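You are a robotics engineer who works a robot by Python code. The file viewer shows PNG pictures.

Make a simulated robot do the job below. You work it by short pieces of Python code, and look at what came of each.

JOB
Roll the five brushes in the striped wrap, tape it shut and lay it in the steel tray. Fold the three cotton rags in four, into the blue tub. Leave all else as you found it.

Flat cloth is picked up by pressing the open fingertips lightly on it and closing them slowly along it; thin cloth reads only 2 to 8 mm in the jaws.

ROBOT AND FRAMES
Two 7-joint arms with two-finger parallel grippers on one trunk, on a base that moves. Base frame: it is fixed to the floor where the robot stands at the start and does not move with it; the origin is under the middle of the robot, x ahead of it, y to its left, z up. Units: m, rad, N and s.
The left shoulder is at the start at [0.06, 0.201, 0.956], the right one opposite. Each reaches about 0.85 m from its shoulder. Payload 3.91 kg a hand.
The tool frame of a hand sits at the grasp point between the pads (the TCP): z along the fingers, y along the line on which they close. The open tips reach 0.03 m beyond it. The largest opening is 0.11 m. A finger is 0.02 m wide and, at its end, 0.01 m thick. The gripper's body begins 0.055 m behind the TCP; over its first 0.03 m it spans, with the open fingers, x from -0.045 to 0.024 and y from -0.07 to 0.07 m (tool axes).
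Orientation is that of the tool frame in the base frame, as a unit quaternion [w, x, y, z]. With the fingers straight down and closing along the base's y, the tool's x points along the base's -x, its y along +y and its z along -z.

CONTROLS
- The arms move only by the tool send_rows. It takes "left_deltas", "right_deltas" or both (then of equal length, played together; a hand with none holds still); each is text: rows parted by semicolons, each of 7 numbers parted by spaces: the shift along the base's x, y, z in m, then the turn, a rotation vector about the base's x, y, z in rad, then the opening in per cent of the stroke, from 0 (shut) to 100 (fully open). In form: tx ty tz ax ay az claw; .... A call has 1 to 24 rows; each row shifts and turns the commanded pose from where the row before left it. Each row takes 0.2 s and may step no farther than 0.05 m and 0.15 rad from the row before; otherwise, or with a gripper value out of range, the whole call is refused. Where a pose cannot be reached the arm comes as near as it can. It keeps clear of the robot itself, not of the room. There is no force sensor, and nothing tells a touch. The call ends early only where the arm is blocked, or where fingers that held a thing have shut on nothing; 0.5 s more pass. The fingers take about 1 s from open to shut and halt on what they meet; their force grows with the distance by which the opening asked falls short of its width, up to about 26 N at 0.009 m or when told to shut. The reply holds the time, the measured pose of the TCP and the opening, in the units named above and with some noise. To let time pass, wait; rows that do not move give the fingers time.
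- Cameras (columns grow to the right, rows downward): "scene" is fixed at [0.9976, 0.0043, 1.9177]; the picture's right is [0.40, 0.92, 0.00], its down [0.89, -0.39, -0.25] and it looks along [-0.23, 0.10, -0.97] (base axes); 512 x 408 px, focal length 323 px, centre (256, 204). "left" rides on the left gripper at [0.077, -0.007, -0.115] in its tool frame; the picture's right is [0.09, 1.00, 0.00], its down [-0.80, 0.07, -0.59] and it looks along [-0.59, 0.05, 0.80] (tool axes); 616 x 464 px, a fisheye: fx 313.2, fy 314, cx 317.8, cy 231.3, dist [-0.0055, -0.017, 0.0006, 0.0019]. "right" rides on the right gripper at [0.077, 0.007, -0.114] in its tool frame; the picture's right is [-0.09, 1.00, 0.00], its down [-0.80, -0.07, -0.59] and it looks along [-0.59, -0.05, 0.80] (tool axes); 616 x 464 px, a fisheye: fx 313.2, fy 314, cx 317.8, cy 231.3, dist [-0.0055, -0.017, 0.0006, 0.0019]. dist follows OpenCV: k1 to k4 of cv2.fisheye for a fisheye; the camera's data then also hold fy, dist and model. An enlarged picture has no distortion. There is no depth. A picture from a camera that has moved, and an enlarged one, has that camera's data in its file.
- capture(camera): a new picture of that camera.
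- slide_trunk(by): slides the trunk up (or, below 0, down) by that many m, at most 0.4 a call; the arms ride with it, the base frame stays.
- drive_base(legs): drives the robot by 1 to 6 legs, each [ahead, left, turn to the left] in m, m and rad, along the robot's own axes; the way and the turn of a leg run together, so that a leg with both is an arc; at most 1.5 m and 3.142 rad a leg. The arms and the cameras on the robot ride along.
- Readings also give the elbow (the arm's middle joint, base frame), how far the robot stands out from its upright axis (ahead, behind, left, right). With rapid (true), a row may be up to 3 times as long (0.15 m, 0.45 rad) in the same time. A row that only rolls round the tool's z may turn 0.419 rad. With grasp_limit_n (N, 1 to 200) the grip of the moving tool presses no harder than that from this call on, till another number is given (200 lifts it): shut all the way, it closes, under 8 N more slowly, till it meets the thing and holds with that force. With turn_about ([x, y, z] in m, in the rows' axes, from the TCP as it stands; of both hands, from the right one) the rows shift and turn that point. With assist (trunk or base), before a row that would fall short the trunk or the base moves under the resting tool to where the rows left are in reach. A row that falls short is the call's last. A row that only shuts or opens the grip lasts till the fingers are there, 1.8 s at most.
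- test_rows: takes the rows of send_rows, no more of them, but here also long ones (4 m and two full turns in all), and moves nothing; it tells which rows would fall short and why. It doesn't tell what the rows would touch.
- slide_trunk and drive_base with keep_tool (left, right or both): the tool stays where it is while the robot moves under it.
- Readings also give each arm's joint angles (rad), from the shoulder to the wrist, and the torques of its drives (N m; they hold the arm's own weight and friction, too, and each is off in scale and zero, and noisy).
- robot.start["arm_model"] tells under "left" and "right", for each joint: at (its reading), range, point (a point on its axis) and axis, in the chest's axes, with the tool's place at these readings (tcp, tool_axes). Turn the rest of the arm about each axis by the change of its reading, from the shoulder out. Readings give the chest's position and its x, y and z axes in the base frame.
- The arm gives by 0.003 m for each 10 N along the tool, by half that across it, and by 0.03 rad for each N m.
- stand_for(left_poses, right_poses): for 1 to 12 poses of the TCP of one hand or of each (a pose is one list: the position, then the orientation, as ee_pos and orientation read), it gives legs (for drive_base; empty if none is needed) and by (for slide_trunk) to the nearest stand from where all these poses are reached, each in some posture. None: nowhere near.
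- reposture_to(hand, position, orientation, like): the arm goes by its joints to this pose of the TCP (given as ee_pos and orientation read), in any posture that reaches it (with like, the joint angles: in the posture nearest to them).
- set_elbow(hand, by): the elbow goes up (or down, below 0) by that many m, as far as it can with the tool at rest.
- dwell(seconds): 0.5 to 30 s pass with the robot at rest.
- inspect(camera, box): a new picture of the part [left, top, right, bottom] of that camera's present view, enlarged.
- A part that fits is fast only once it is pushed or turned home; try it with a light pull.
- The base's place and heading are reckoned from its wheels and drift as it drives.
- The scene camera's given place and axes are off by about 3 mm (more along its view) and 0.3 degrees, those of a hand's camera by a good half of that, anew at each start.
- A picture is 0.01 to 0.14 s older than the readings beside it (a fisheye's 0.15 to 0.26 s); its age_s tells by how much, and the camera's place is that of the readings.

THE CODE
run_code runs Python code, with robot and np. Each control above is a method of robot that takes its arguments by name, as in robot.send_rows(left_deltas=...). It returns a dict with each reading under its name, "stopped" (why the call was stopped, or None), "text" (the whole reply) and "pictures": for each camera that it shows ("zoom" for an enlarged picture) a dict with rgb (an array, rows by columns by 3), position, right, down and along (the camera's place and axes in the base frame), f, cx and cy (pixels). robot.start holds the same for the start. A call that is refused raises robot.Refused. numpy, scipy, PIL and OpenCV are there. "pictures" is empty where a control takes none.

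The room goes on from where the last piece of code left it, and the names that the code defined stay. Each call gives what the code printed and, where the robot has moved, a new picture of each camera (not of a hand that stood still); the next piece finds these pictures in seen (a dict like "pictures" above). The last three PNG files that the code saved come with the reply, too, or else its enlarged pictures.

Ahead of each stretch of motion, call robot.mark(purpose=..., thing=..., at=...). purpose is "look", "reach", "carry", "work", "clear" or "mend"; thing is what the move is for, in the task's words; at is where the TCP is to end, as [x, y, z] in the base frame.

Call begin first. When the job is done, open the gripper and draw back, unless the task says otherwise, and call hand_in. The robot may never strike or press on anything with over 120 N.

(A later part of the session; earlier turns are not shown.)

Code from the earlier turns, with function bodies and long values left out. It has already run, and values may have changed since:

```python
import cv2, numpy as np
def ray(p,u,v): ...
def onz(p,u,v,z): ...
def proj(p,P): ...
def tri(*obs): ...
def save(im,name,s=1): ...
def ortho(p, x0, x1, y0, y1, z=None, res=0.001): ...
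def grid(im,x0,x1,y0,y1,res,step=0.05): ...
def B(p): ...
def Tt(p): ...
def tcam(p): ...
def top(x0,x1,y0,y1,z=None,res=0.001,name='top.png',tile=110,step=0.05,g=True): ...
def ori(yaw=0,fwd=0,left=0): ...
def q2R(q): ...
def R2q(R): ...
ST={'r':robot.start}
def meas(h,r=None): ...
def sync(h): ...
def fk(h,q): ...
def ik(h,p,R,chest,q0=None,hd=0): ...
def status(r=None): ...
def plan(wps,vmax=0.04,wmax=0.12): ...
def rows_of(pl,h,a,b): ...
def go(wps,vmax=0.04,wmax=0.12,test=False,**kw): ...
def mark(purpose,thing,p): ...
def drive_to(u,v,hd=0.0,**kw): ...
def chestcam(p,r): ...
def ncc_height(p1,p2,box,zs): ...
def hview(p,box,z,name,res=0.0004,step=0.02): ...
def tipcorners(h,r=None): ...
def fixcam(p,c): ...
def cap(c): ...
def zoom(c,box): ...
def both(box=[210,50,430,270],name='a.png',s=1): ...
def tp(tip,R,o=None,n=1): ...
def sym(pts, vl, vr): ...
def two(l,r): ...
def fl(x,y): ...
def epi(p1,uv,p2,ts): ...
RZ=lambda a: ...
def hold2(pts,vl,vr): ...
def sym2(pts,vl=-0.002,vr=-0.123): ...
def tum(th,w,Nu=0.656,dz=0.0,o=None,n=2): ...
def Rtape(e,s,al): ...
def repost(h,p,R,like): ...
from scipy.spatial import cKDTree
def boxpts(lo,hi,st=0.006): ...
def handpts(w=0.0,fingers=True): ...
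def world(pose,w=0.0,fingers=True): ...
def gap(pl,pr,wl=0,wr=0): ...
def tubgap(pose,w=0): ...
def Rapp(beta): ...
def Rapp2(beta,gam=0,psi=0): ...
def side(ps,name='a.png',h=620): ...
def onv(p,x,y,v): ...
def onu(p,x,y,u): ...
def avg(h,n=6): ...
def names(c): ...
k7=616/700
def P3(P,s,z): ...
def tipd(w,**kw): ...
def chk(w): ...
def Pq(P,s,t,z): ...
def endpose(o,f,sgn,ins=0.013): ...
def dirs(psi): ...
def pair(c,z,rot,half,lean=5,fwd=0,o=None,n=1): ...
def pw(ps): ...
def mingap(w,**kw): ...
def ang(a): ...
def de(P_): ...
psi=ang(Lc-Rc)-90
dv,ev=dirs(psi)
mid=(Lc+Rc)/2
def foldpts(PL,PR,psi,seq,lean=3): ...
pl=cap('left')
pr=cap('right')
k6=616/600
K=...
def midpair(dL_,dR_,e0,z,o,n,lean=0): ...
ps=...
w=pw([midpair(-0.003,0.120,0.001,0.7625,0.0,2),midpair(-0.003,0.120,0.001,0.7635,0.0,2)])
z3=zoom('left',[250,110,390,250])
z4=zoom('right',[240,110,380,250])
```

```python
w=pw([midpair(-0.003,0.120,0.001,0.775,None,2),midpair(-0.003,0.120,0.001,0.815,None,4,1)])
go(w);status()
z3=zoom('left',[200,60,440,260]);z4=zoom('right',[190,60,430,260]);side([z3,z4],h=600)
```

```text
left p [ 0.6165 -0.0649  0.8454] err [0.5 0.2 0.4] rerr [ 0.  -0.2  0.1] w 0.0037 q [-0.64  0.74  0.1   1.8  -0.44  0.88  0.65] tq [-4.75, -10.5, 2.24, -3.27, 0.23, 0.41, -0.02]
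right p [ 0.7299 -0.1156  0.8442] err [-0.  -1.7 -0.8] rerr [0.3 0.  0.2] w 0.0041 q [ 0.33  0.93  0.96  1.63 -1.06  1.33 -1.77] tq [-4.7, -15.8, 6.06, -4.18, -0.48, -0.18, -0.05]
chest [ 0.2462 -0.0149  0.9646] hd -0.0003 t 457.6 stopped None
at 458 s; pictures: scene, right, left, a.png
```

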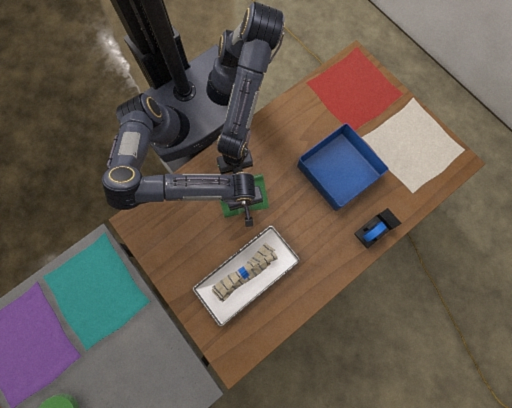

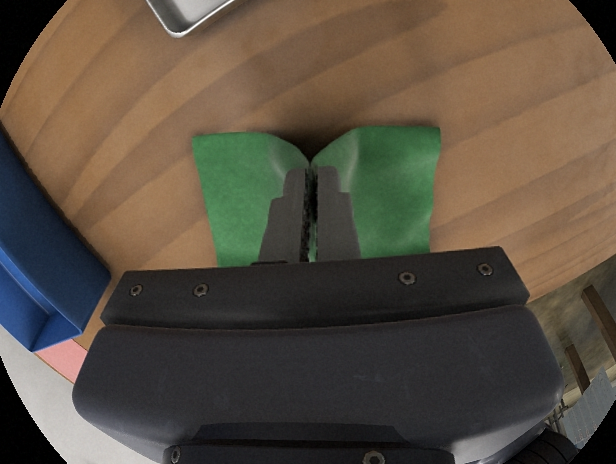

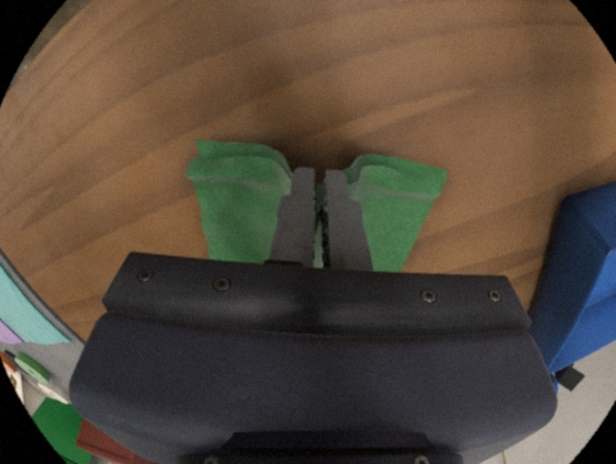

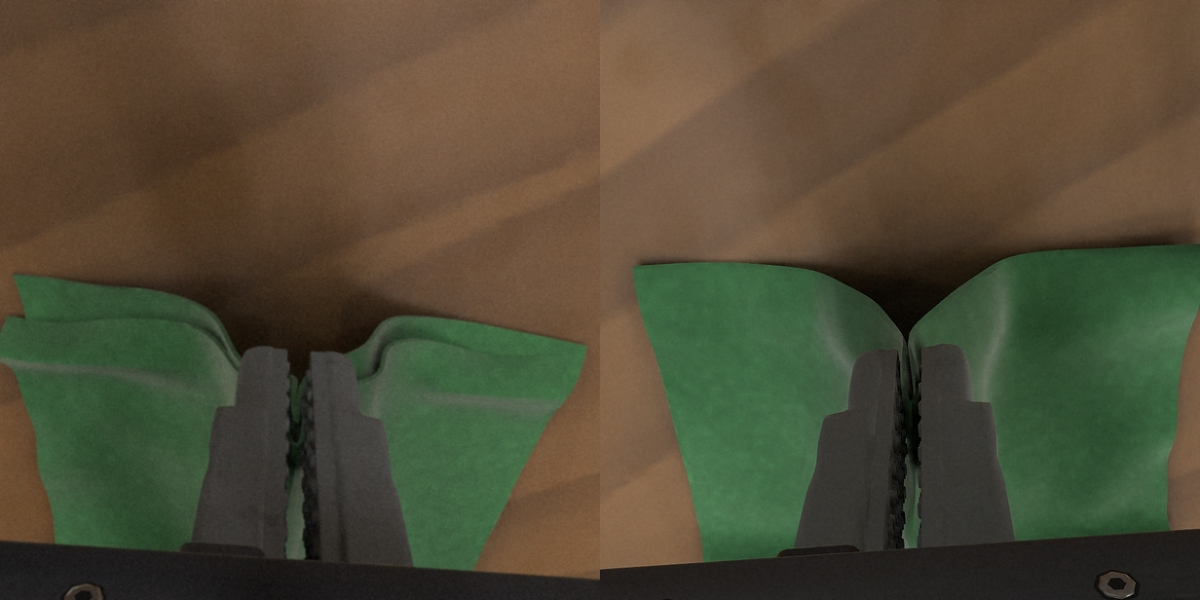

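```python
c0=mid+0.0585*dv+0.001*ev
ps=[pair(c0,0.87,psi+90,0.0605,2,n=3),pair(np.array([0.665,-0.06]),0.91,40,0.0605,2),pair(np.array([0.645,-0.014]),0.915,0,0.0605,2)]
w=pw(ps);print(mingap(w))
r_=go(w,test=True);assert 'every row' in r_['text']
mark('carry','green rag to the blue tub',w['left'][-1][0])
go(w);status()
z3=zoom('left',[230,20,410,220]);z4=zoom('right',[225,20,405,220]);z5=zoom('scene',[215,135,285,195]);side([z3,z4,z5],h=520)
```

```text
0.003
13 rows: every row is in reach
left p [0.6459 0.0479 0.9453] err [0.9 0.4 0.3] rerr [-0.1 -0.1 -0.2] w 0.0037 q [-0.23  0.43  0.35  1.78 -0.45  1.16 -0.79] tq [-4.31, -8.39, 2.35, -4.59, -0.13, 0.04, -0.01]
right p [ 0.6452 -0.0767  0.9443] err [ 0.2 -1.2 -0.7] rerr [0.2 0.2 0.2] w 0.0041 q [ 0.17  0.57  0.91  1.78 -0.7   1.31 -0.56] tq [-3.2, -12.49, 4.24, -5.24, -0.01, 0.1, -0.03]
chest [ 0.246  -0.0143  0.9658] hd -0.0003 t 460.7 stopped None
at 461 s; pictures: scene, right, left, a.png
```

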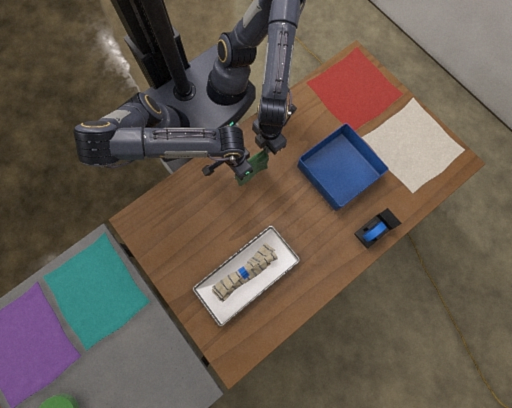

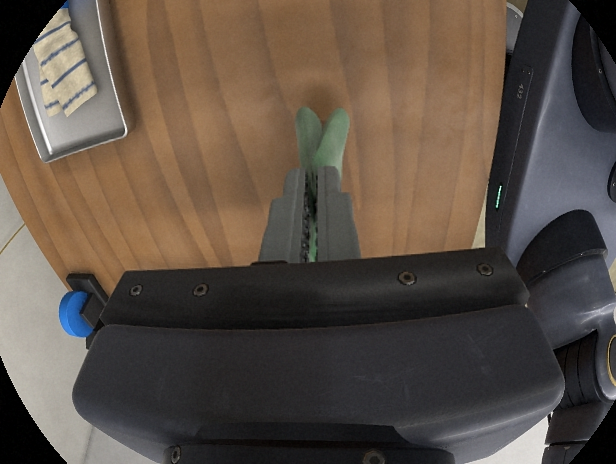

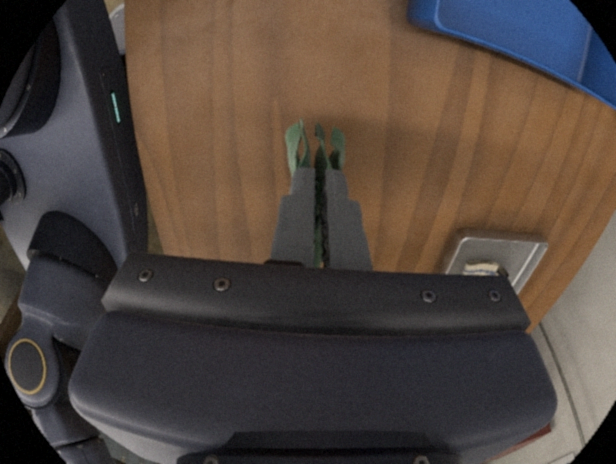

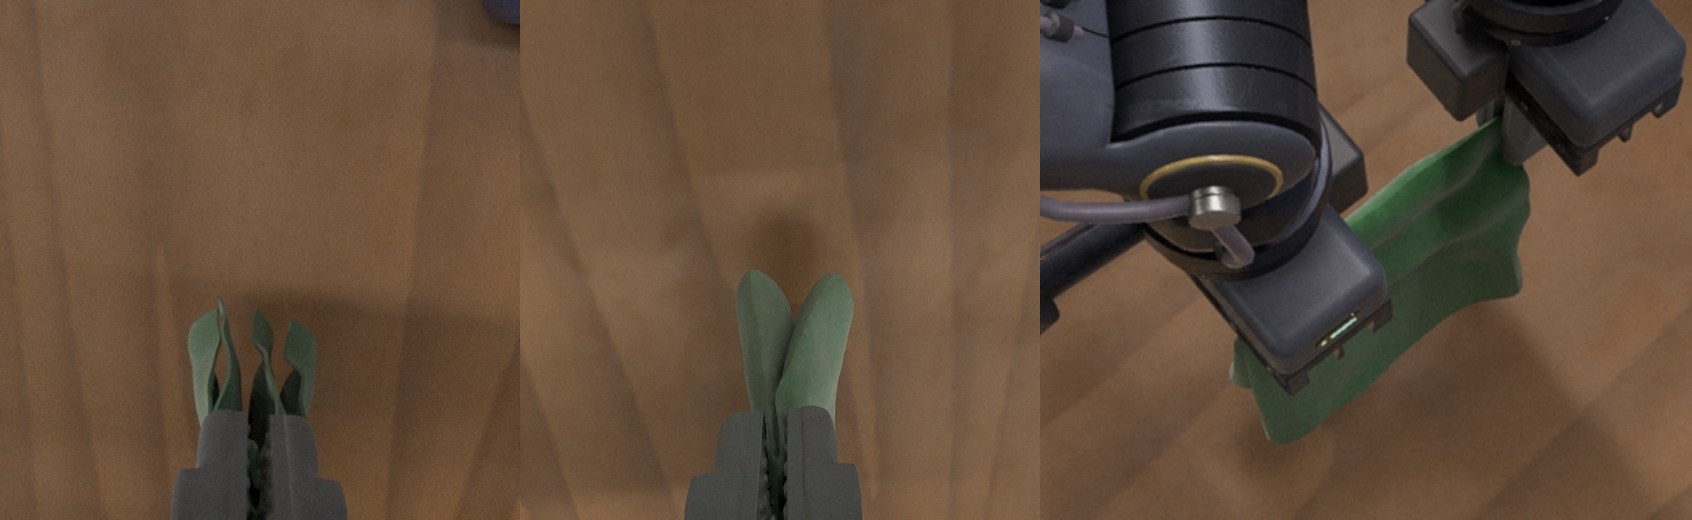

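```python
mark('carry','green rag to the blue tub',(0.655,0.308,0.945))
r_=drive_to(0.255,0.248);print(r_['stopped']);status()
pl=cap('left');pr=cap('right')
top(0.66,1.0,0.08,0.42,0.845,0.0005,'top.png',tile=90,step=0.02)
```

```text
None
left p [0.6537 0.3084 0.9446] err [0. 0. 0.] rerr [0. 0. 0.] w 0.0037 q [-0.23  0.42  0.35  1.79 -0.45  1.16 -0.78] tq [-3.88, -8.96, 2.79, -4.4, -0.03, -0.05, -0.09]
right p [0.6539 0.1841 0.9446] err [0. 0. 0.] rerr [0. 0. 0.] w 0.0041 q [ 0.16  0.57  0.91  1.78 -0.7   1.31 -0.56] tq [-4.03, -11.8, 4.32, -5.14, -0.09, 0.13, 0.01]
chest [0.2543 0.2465 0.9658] hd -0.0013 t 463.1 stopped None
at 464 s; pictures: scene, right, left, top.png
```

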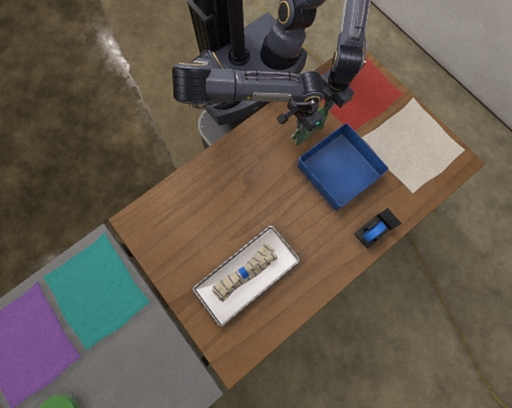

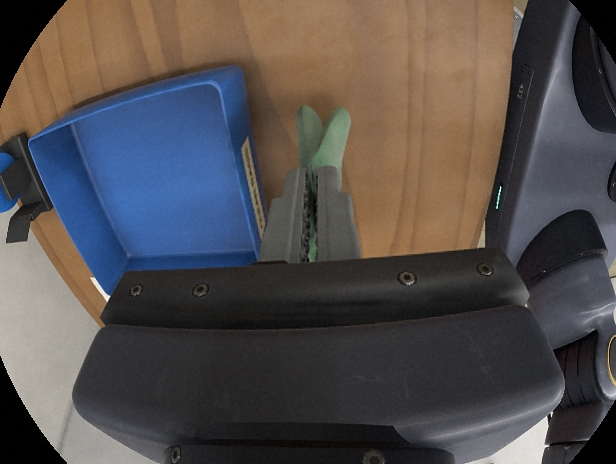

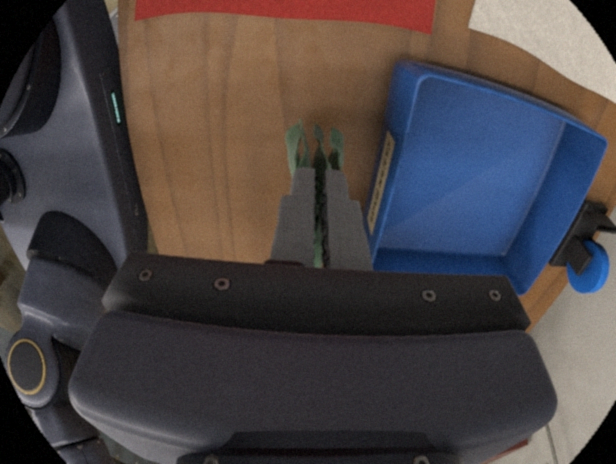

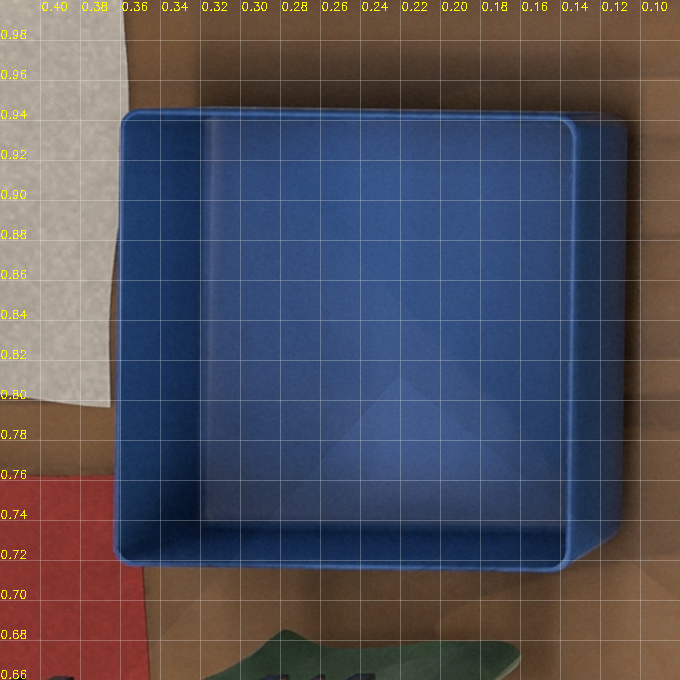

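```python
zl=zoom('left',[370,50,616,296]);zr=zoom('right',[20,55,270,305]);side([zl,zr],h=700)
for nm,P_ in dict(nl=(0.718,0.362),fl=(0.946,0.358),fr=(0.942,0.133),nr=(0.715,0.137)).items():
    print(nm,(proj(zl,np.r_[P_,0.845])/k7).round(),(proj(zr,np.r_[P_,0.845])/k7+[700,0]).round())
```

```text
nl [197. 447.] [1253.  660.]
fl [510. 485.] [1067.  669.]
fr [319. 681.] [883. 474.]
nr [133. 668.] [1197.  450.]
at 464 s; pictures: a.png
```

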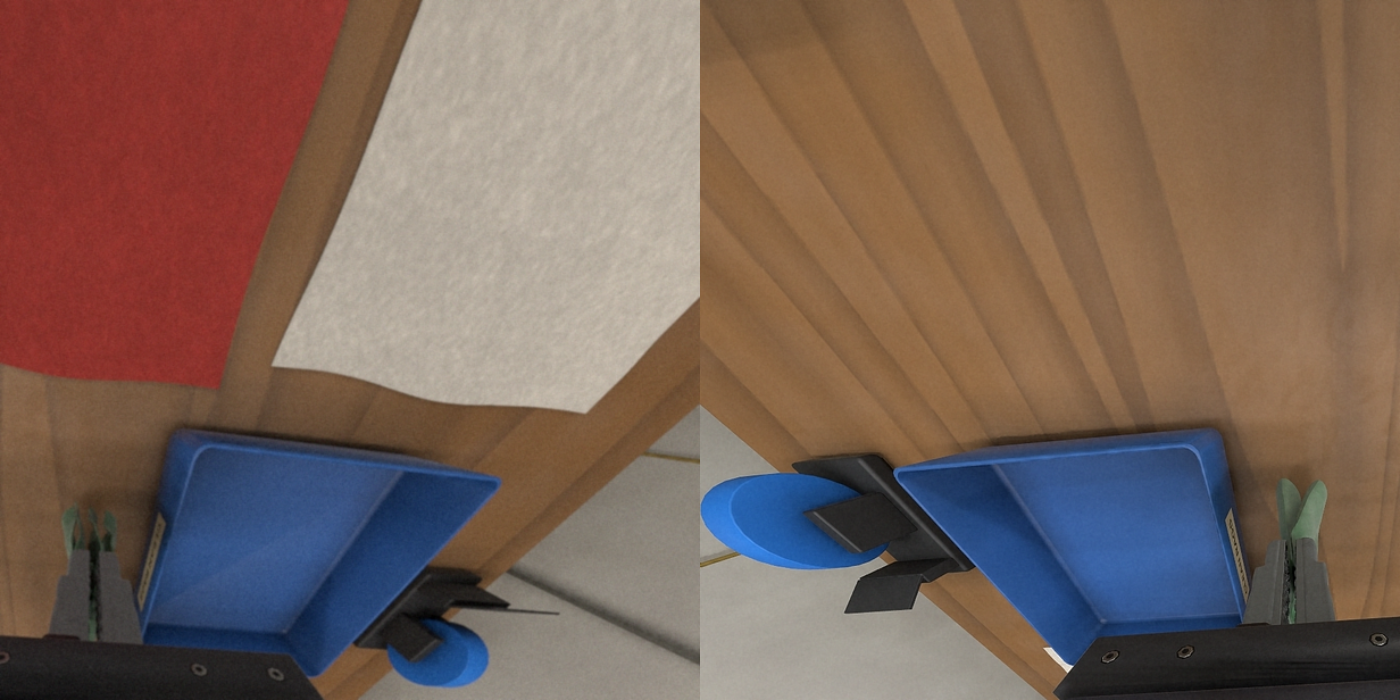

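```python
VT=0.248
def tubpts(seq,half=0.0605,lean=2,v=VT): return pw([pair(np.array([u,v]),z,0,half,lean,fwd=f_,o=o_,n=n_) for u,z,f_,o_,n_ in seq])
def rimclear(w,**kw):
    pp=plan(w,**kw);best=1
    t_=np.linspace(0,1,60)[:,None];Kc=np.array([(0.718,0.362),(0.946,0.358),(0.942,0.133),(0.715,0.137),(0.718,0.362)])
    rim=np.vstack([np.c_[Kc[i]*(1-t_)+Kc[i+1]*t_,np.full(60,z)] for i in range(4) for z in (0.845,0.825,0.80,0.78)]);tr=cKDTree(rim)
    for h in pp:
        for p_,R_,o_ in zip(*pp[h]): best=min(best,tr.query(world((p_,R_),o_))[0].min())
    return round(best,4)
w=tubpts([(0.735,0.907,0,None,3),(0.795,0.878,-3,None,3),(0.826,0.842,-5,None,3),(0.850,0.806,-6,None,3),(0.868,0.785,-6,None,3)])
print(rimclear(w))
r_=go(w,test=True);assert 'every row' in r_['text']
mark('carry','green rag into the blue tub',w['left'][-1][0])
go(w);status()
z3=zoom('left',[150,60,410,280]);z4=zoom('right',[225,60,485,280]);side([z3,z4],h=620)
```

```text
0.0168
15 rows: every row is in reach
left p [0.8709 0.3091 0.8148] err [-0.2 -0.5 -0. ] rerr [-0.1 -0.2 -0.3] w 0.0037 q [-0.14  1.16  0.25  0.85 -0.51  1.37 -1.13] tq [-7.72, -15.81, 2.87, -4.32, -0.05, -0.09, 0.02]
right p [0.8711 0.1861 0.8149] err [-0.1 -0.3  0.1] rerr [ 0.  -0.1  0.2] w 0.0041 q [-0.01  1.24  0.67  0.83 -0.89  1.48 -1.  ] tq [-6.49, -20.67, 4.57, -3.41, 0.05, -0.04, 0.01]
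chest [0.2556 0.2463 0.965 ] hd -0.0013 t 467.0 stopped None
at 467 s; pictures: scene, right, left, a.png
```

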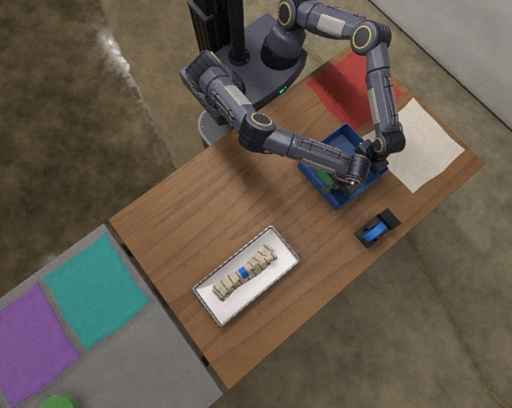

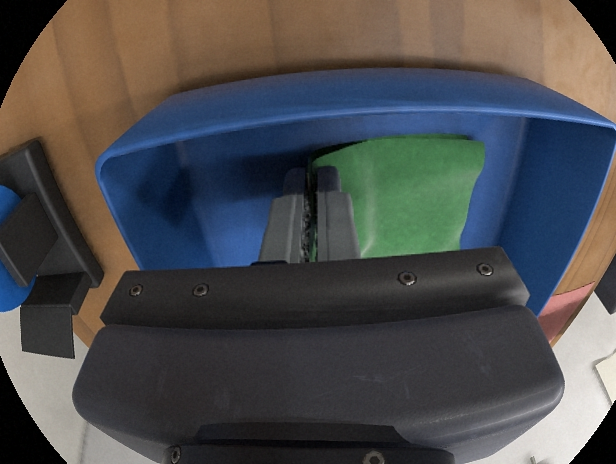

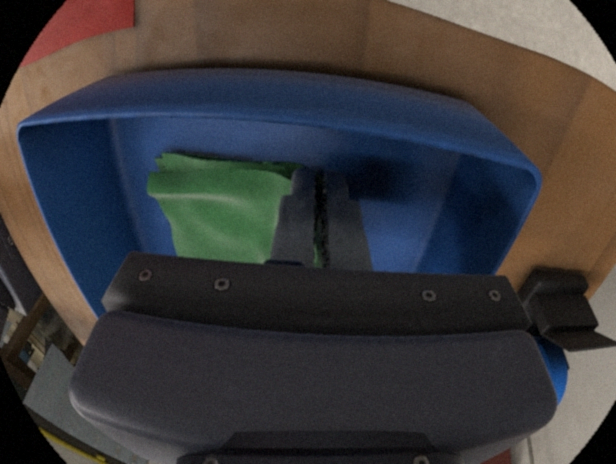

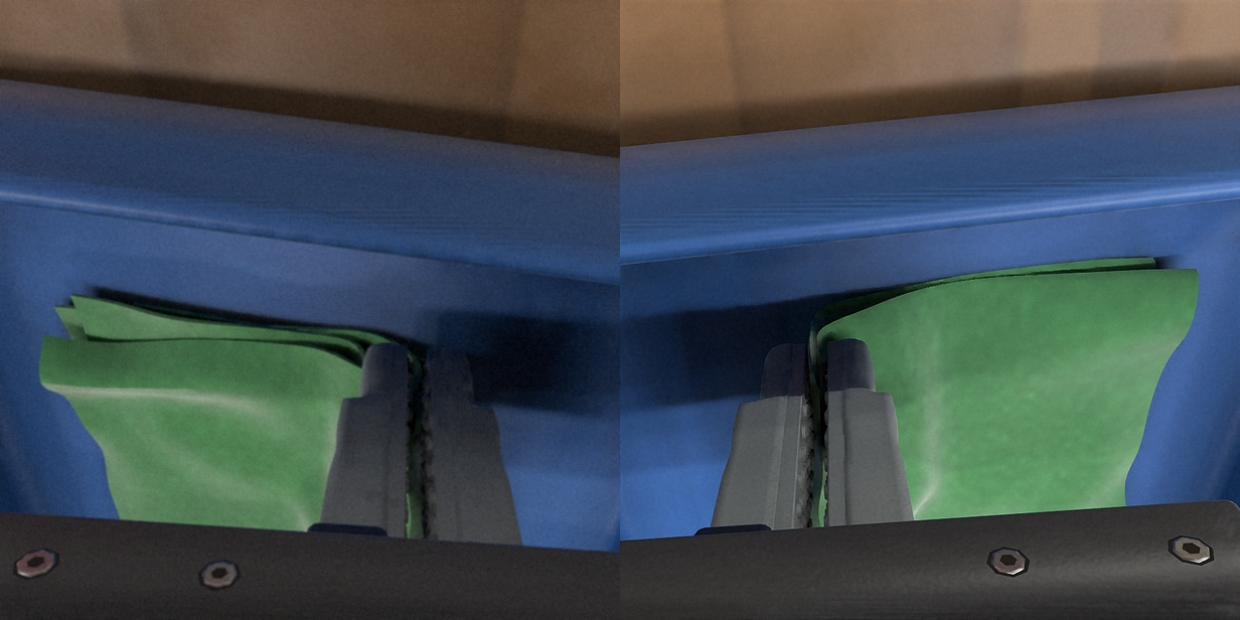

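```python
w=tubpts([(0.876,0.786,-6,0.02,2),(0.888,0.794,-4,0.02,2),(0.902,0.799,-1,0.02,2),(0.900,0.83,0,0.02,2),(0.86,0.875,0,0.03,2)])
print(rimclear(w))
r_=go(w,test=True);assert 'every row' in r_['text']
mark('clear','green rag in the tub',w['left'][-1][0])
try: go(w)
except RuntimeError: sync('left');sync('right')
status()
z3=zoom('left',[200,40,440,240]);z4=zoom('right',[200,40,440,240]);side([z3,z4],h=620)
```

```text
0.011
10 rows: every row is in reach
left p [0.8601 0.309  0.9051] err [ 0.1 -0.5  0.1] rerr [0.1 0.  0.2] w 0.0299 q [-0.2   0.97  0.25  0.95 -0.51  1.38 -1.08] tq [-7.64, -14.65, 3.29, -4.95, 0.01, 0.01, -0.06]
right p [0.8598 0.1857 0.905 ] err [-0.2 -0.8  0. ] rerr [ 0.1 -0.1 -0.1] w 0.0303 q [-0.02  1.06  0.72  0.94 -0.89  1.51 -0.93] tq [-6.42, -19.45, 4.93, -4.0, 0.1, 0.0, -0.06]
chest [0.2554 0.2463 0.9657] hd -0.0013 t 469.7 stopped None
at 470 s; pictures: scene, right, left, a.png
```

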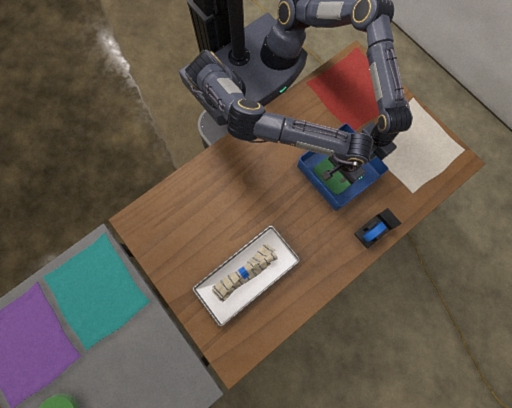

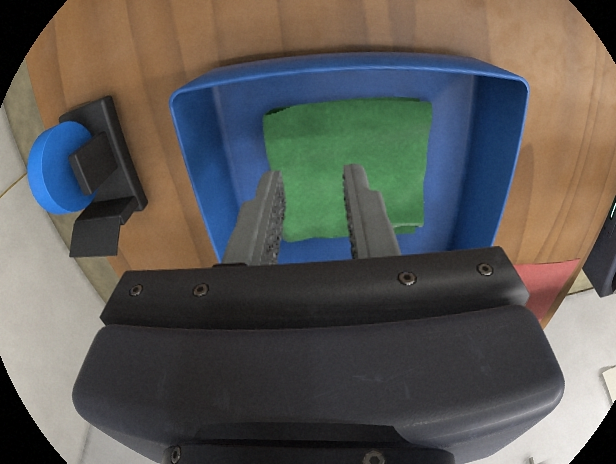

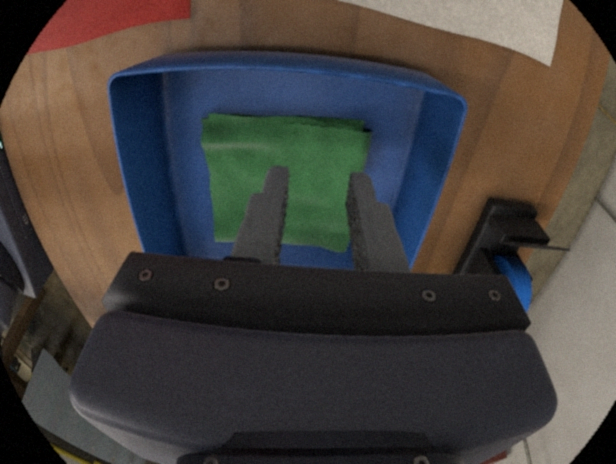

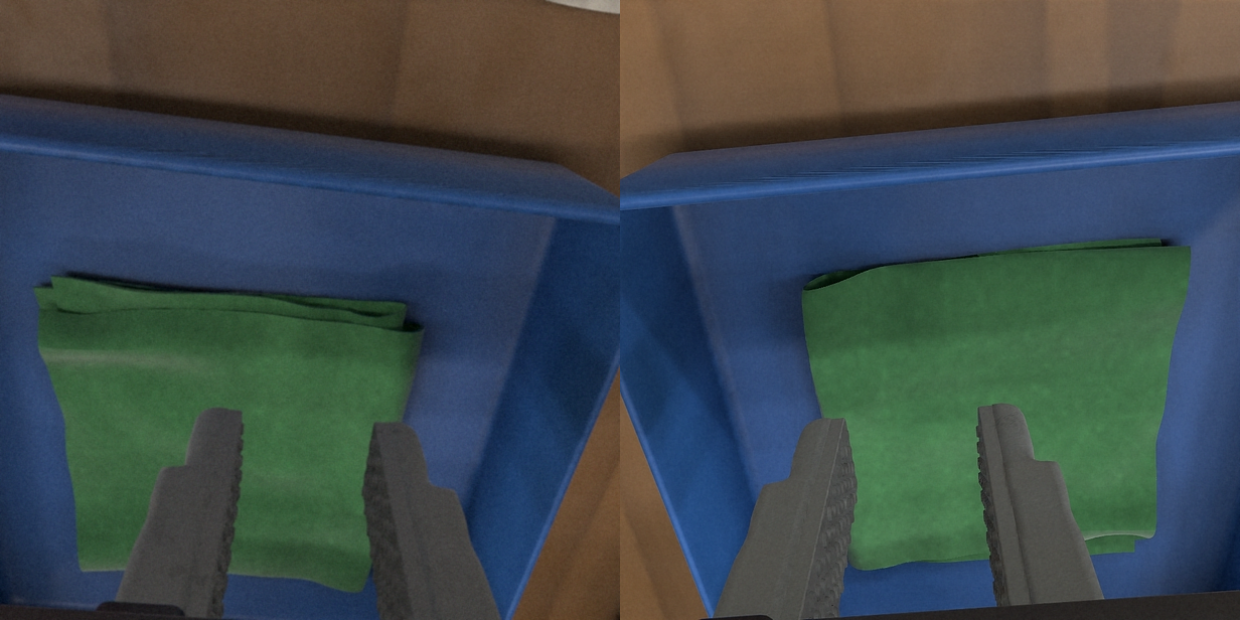

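```python
ch=Tt(ST['r']['chest position'])
w=two([tp((0.78,0.42,0.895),ori(-90),0.034),tp((0.58,0.63,0.86),ori(-90),0.034),tp((0.492,0.667,0.80),ori(-90),0.034,3)],
      [tp((0.76,0.25,0.895),ori(90),0.034),tp((0.57,0.375,0.86),ori(90),0.034),tp((0.492,0.412,0.80),ori(90),0.034,3)])
print(rimclear(w),mingap(w));chk(w)
r_=go(w,test=True);assert 'every row' in r_['text']
mark('reach','red rag: near corners',w['left'][-1][0])
go(w);status()
pl=cap('left');pr=cap('right')
top(0.42,1.12,0.32,0.75,0.762,0.0008,'top.png',tile=110,step=0.05)
```

```text
0.0398 0.0072
left [ 0.56  0.04 -0.24  2.22 -0.38  0.66 -2.1 ] 0.0
right [-0.61  1.05  0.71  1.76 -0.88  1.08  0.23] 0.0
15 rows: every row is in reach
left p [0.4917 0.6662 0.8298] err [-0.3 -0.8 -0.2] rerr [ 0.   0.  -0.1] w 0.0326 q [ 0.69  0.04 -0.11  2.22 -0.39  0.66 -2.09] tq [-1.78, -7.36, 1.01, -3.3, -0.06, -0.15, 0.01]
right p [0.4924 0.4119 0.8305] err [ 0.4 -0.1  0.5] rerr [-0.1 -0.2 -0.1] w 0.033 q [-0.6   1.05  0.73  1.76 -0.9   1.09  0.24] tq [-3.19, -14.76, 5.06, -3.66, 0.1, -0.02, -0.08]
chest [0.2537 0.2475 0.9664] hd -0.0013 t 473.7 stopped None
at 474 s; pictures: scene, right, left, top.png
```

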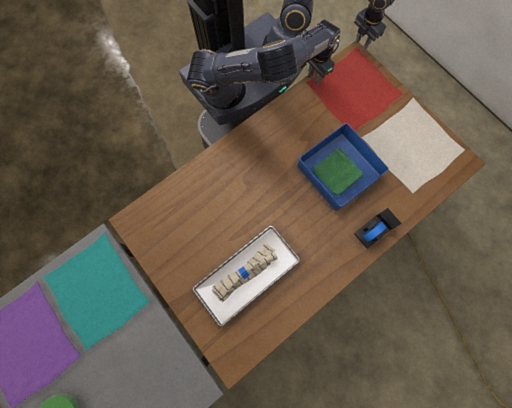

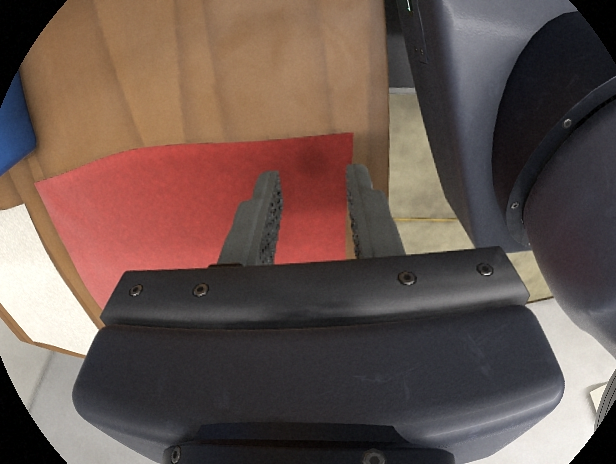

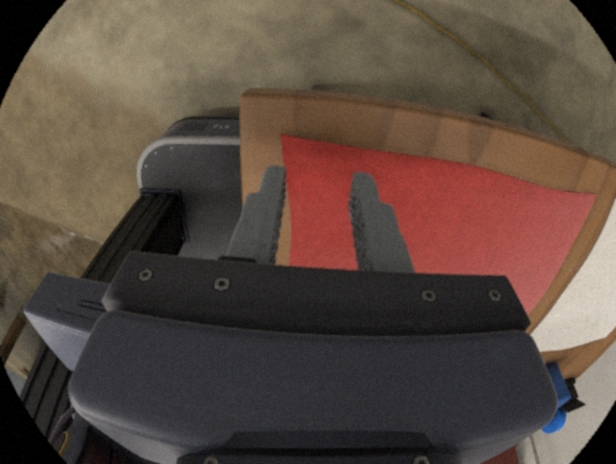

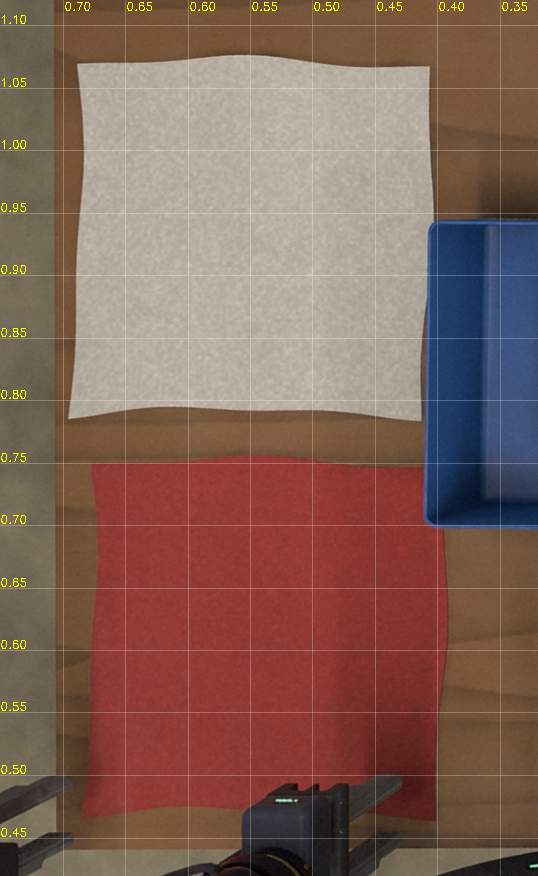

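```python
NL=onz(pl,281,134,0.7625)[:2];NL2=onz(pl,288,205,0.7625)[:2];NL3=onz(pl,370,149,0.7625)[:2];FL=onz(pl,598,194,0.7625)[:2]
NR=onz(pr,353,133,0.7625)[:2];NR2=onz(pr,347,210,0.7625)[:2];NR3=onz(pr,270,139,0.7625)[:2];FR=onz(pr,35,183,0.7625)[:2]
print(NL,NL2,NL3,FL);print(NR,NR2,NR3,FR)
zl,zr=both([240,100,400,230],'a.png')
```

```text
[0.4679 0.6805] [0.4741 0.6299] [0.5233 0.6755] [0.7516 0.674 ]
[0.4678 0.3975] [0.4739 0.4528] [0.5186 0.3967] [0.7484 0.3919]
at 474 s; pictures: a.png
```

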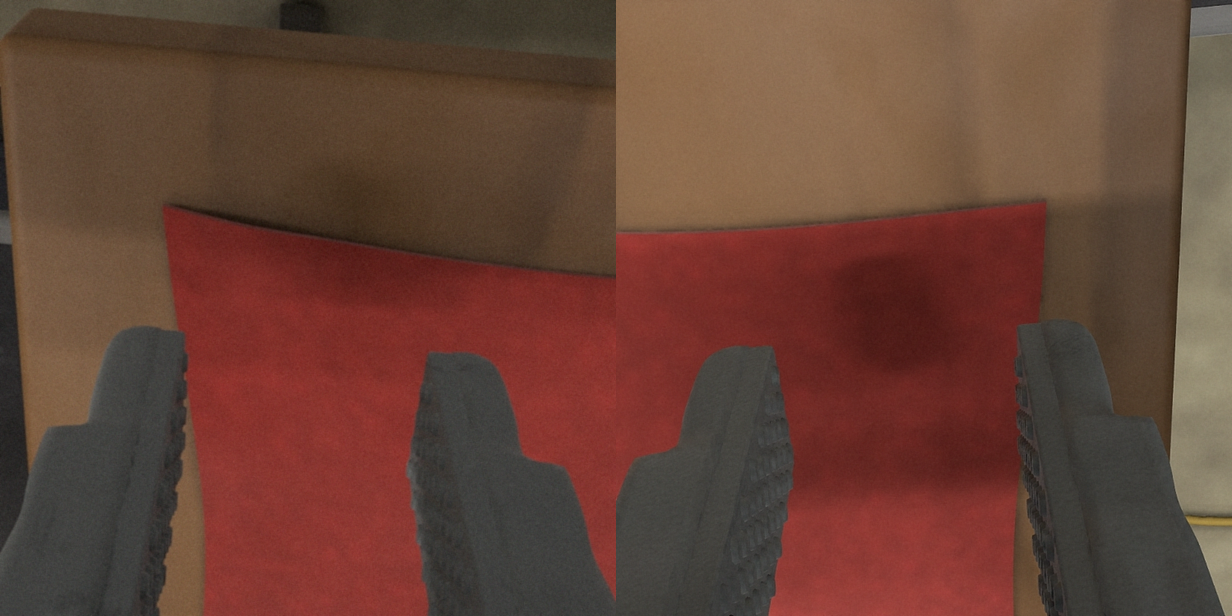

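```python
def pinch2(uL,vL,uR,vR,z=0.7900):
    return two([((uL,vL,0.80),ori(-90),0.034,2),((uL,vL,z),None,None,2),(None,None,None,1),((uL+0.013,vL,z+0.0004),None,0.0,4)],
               [((uR,vR,0.80),ori(90),0.034,2),((uR,vR,z),None,None,2),(None,None,None,1),((uR+0.013,vR,z+0.0004),None,0.0,4)])
def flap(seq,uL0,uR0,vL0,vR0,duL,duR,dvL,dvR,lr=0):
    # seq: (share of the way, extra u, z, fwd, open, n)
    return {'left':[tp((uL0+t_*duL+x_,vL0+t_*dvL,z),ori(-90,f_),o_,n_) for t_,x_,z,f_,o_,n_ in seq],'right':[tp((uR0+t_*duR+x_,vR0+t_*dvR,z),ori(90,f_,-lr*t_),o_,n_) for t_,x_,z,f_,o_,n_ in seq]}
w=pinch2(0.4917,0.666,0.491,0.409)
mark('reach','red rag: near corners',w['left'][-1][0])
go(w,grasp_limit_n=18);status()
assert ST['r']['left_width']>0.001 and ST['r']['right_width']>0.001
SEQ=[(0.03,0,0.787,-2,None,2),(0.23,0,0.828,-6,None,2),(0.52,0,0.843,-11,None,2),(0.80,0,0.820,-16,None,3),(0.96,0,0.790,-20,None,3),(1.0,0,0.776,-21,None,2)]
FA=(0.5047,0.504,0.666,0.409,0.7115-0.5047,0.7095-0.504,-0.0065,-0.0055)
w=flap(SEQ,*FA,lr=4)
print(rimclear(w))
r_=go(w,test=True)
zl,zr=both([240,100,400,230],'a.png')
```

```text
left p [0.5052 0.6652 0.7919] err [ 0.5 -0.8  1.5] rerr [ 0.1 -0.1 -0.2] w 0.0061 q [ 0.68  0.18 -0.13  2.22 -0.44  0.53 -2.01] tq [-1.24, -7.77, 0.21, -2.3, -0.03, -0.17, -0.08]
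right p [0.5044 0.4087 0.7919] err [ 0.4 -0.3  1.5] rerr [0.1 0.2 0. ] w 0.002 q [-0.59  1.11  0.66  1.77 -0.96  1.    0.23] tq [-3.1, -13.99, 4.08, -3.27, 0.03, 0.23, -0.07]
chest [0.2537 0.2475 0.9664] hd -0.0013 t 476.7 stopped None
0.0239
14 rows: every row is in reach
at 477 s; pictures: scene, right, left, a.png
```

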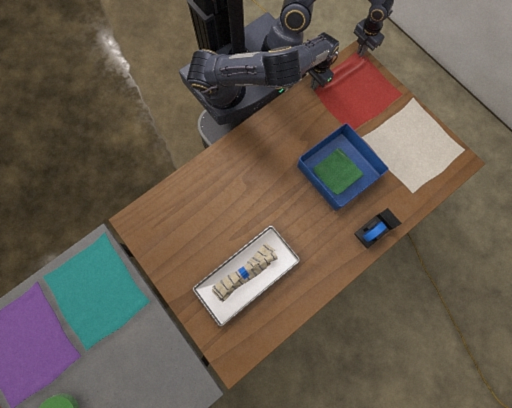

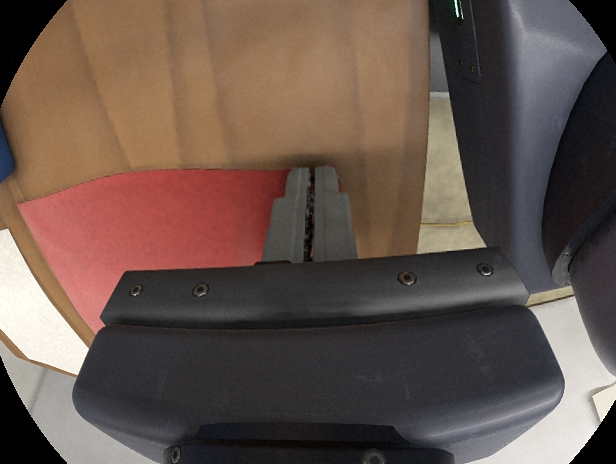

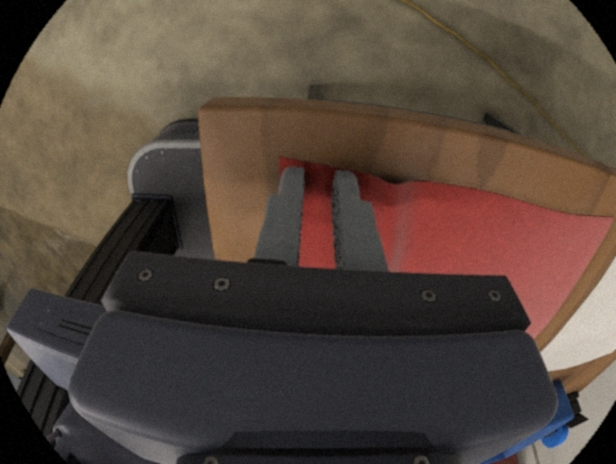

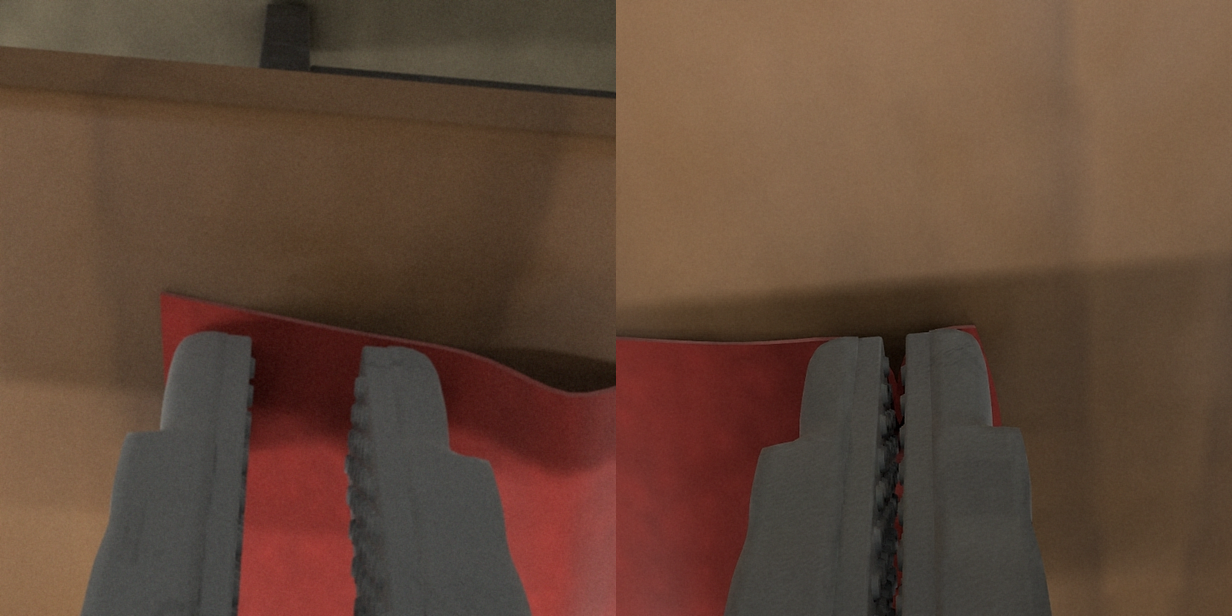

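```python
pl=cap('left');zl=zoom('left',[240,110,440,260]);save(zl['rgb'],'a.png',1.4)
print(robot.capture(camera='left')['text'][:300])
```

```text
taken
at 477 s; pictures: a.png
```

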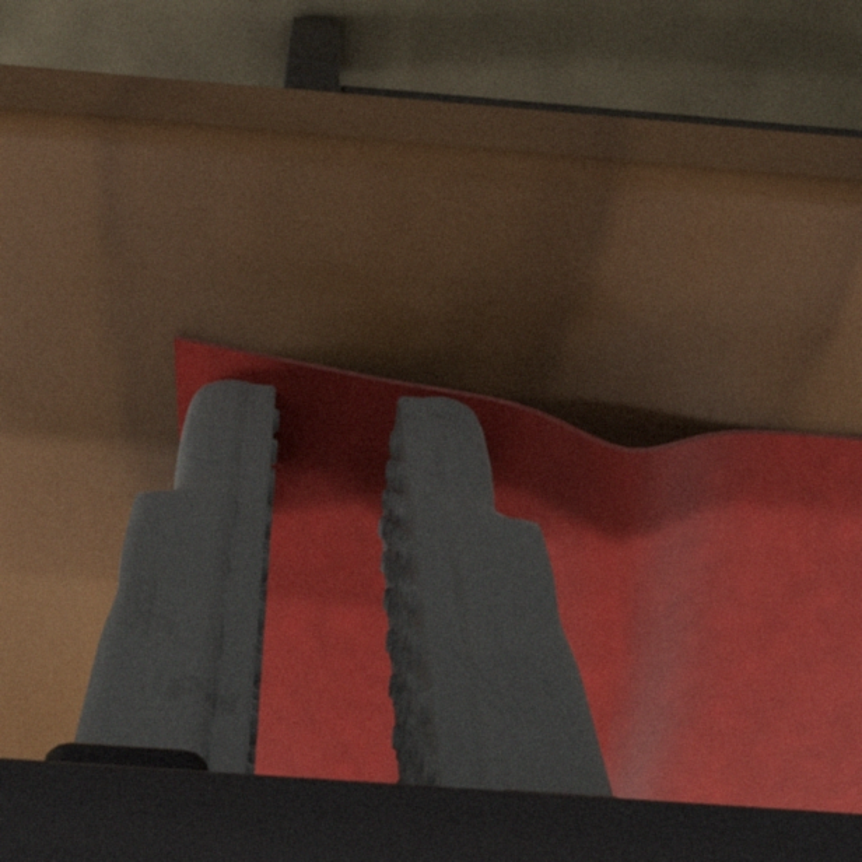

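```python
RL=ori(-90)
mark('mend','red rag: near left corner',(0.516,0.666,0.79))
try: go({'left':[((0.4917,0.666,0.7904),RL,0.034,3),((0.495,0.666,0.797),RL,0.042,2),((0.4975,0.666,0.7905),RL,0.046,2),(None,None,None,1),((0.5165,0.666,0.7908),RL,0.0,7)]})
except RuntimeError: sync('left')
status()
zl=zoom('left',[240,110,440,260]);save(zl['rgb'],'a.png',1.2)
```

```text
left p [0.516  0.6656 0.7918] err [-0.5 -0.4  1. ] rerr [-0.1  0.2 -0.1] w 0.0027 q [ 0.66  0.2  -0.12  2.19 -0.44  0.55 -1.99] tq [-1.82, -7.54, 0.93, -2.98, 0.06, -0.26, -0.05]
right p [0.5044 0.4087 0.7919] err [ 0.4 -0.3  1.5] rerr [0.1 0.2 0. ] w 0.002 q [-0.59  1.11  0.66  1.77 -0.96  1.    0.23] tq [-3.26, -14.29, 4.41, -3.2, 0.06, 0.11, -0.08]
chest [0.2537 0.2475 0.9664] hd -0.0013 t 479.9 stopped None
at 480 s; pictures: scene, left, a.png
```

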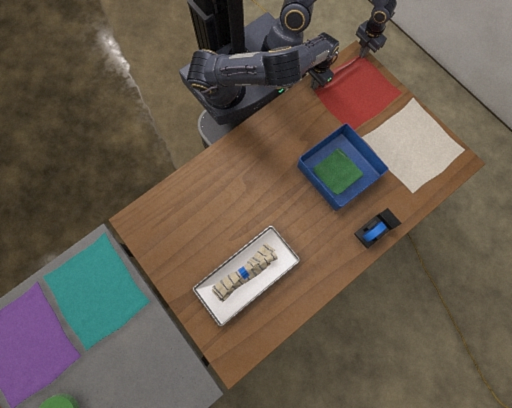

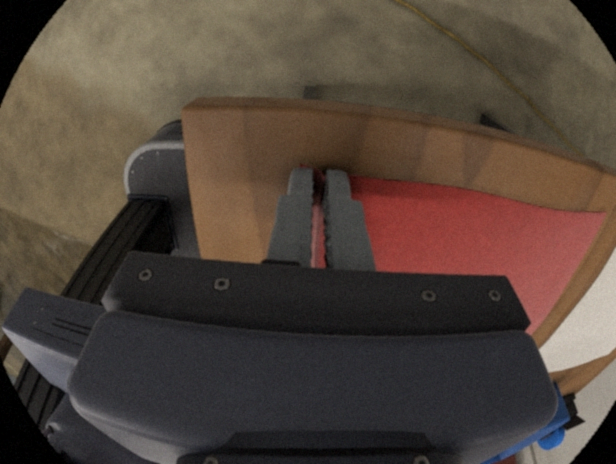

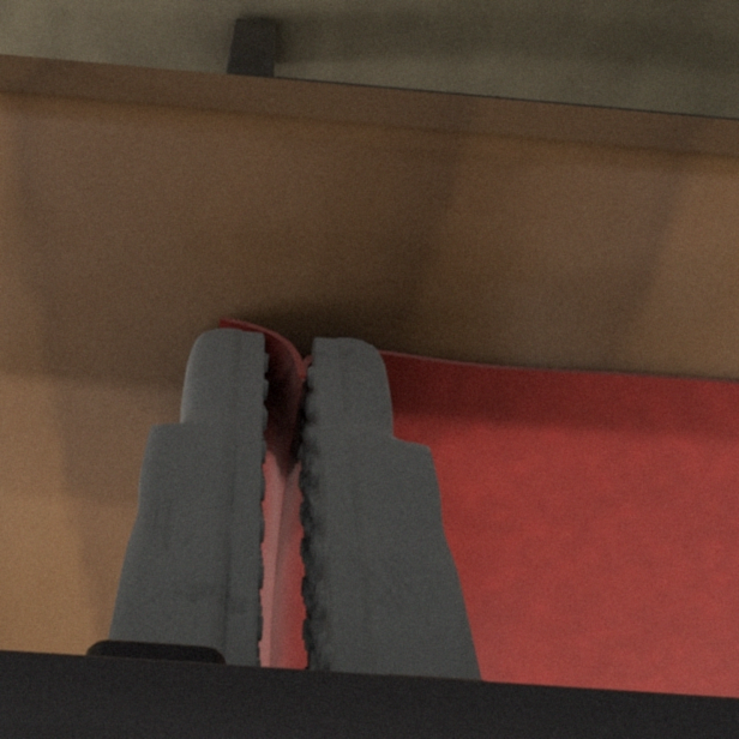

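```python
FA=(0.5165,0.504,0.666,0.409,0.7005-0.5165,0.7105-0.504,-0.0065,-0.0055)
SEQ=[(0.03,0,0.787,-2,None,2),(0.23,0,0.824,-6,None,2),(0.52,0,0.839,-11,None,2),(0.80,0,0.818,-16,None,3),(0.96,0,0.790,-20,None,3),(1.0,0,0.776,-21,None,2)]
w=flap(SEQ,*FA,lr=4)
r_=go(w,test=True);assert 'every row' in r_['text']
mark('work','red rag: first fold',w['left'][-1][0])
go(w);status()
pl=cap('left');pr=cap('right');zl,zr=both([170,70,470,280],'a.png')
```

```text
14 rows: every row is in reach
left p [0.7119 0.6588 0.8043] err [ 0.7 -0.7  0.3] rerr [-0.  -0.4  0.2] w 0.0027 q [ 0.39  0.74  0.02  1.32 -0.47  1.34 -1.71] tq [-5.87, -13.99, 2.0, -3.99, -0.04, 0.19, -0.03]
right p [0.7208 0.4052 0.8037] err [-0.5 -0.3 -0.2] rerr [ 0.1 -0.2  0.2] w 0.002 q [-0.43  1.47  0.7   0.73 -0.74  1.67 -0.6 ] tq [-6.05, -20.32, 3.97, -3.88, 0.31, 0.38, -0.1]
chest [0.255  0.2477 0.966 ] hd -0.0013 t 483.3 stopped None
at 483 s; pictures: scene, right, left, a.png
```

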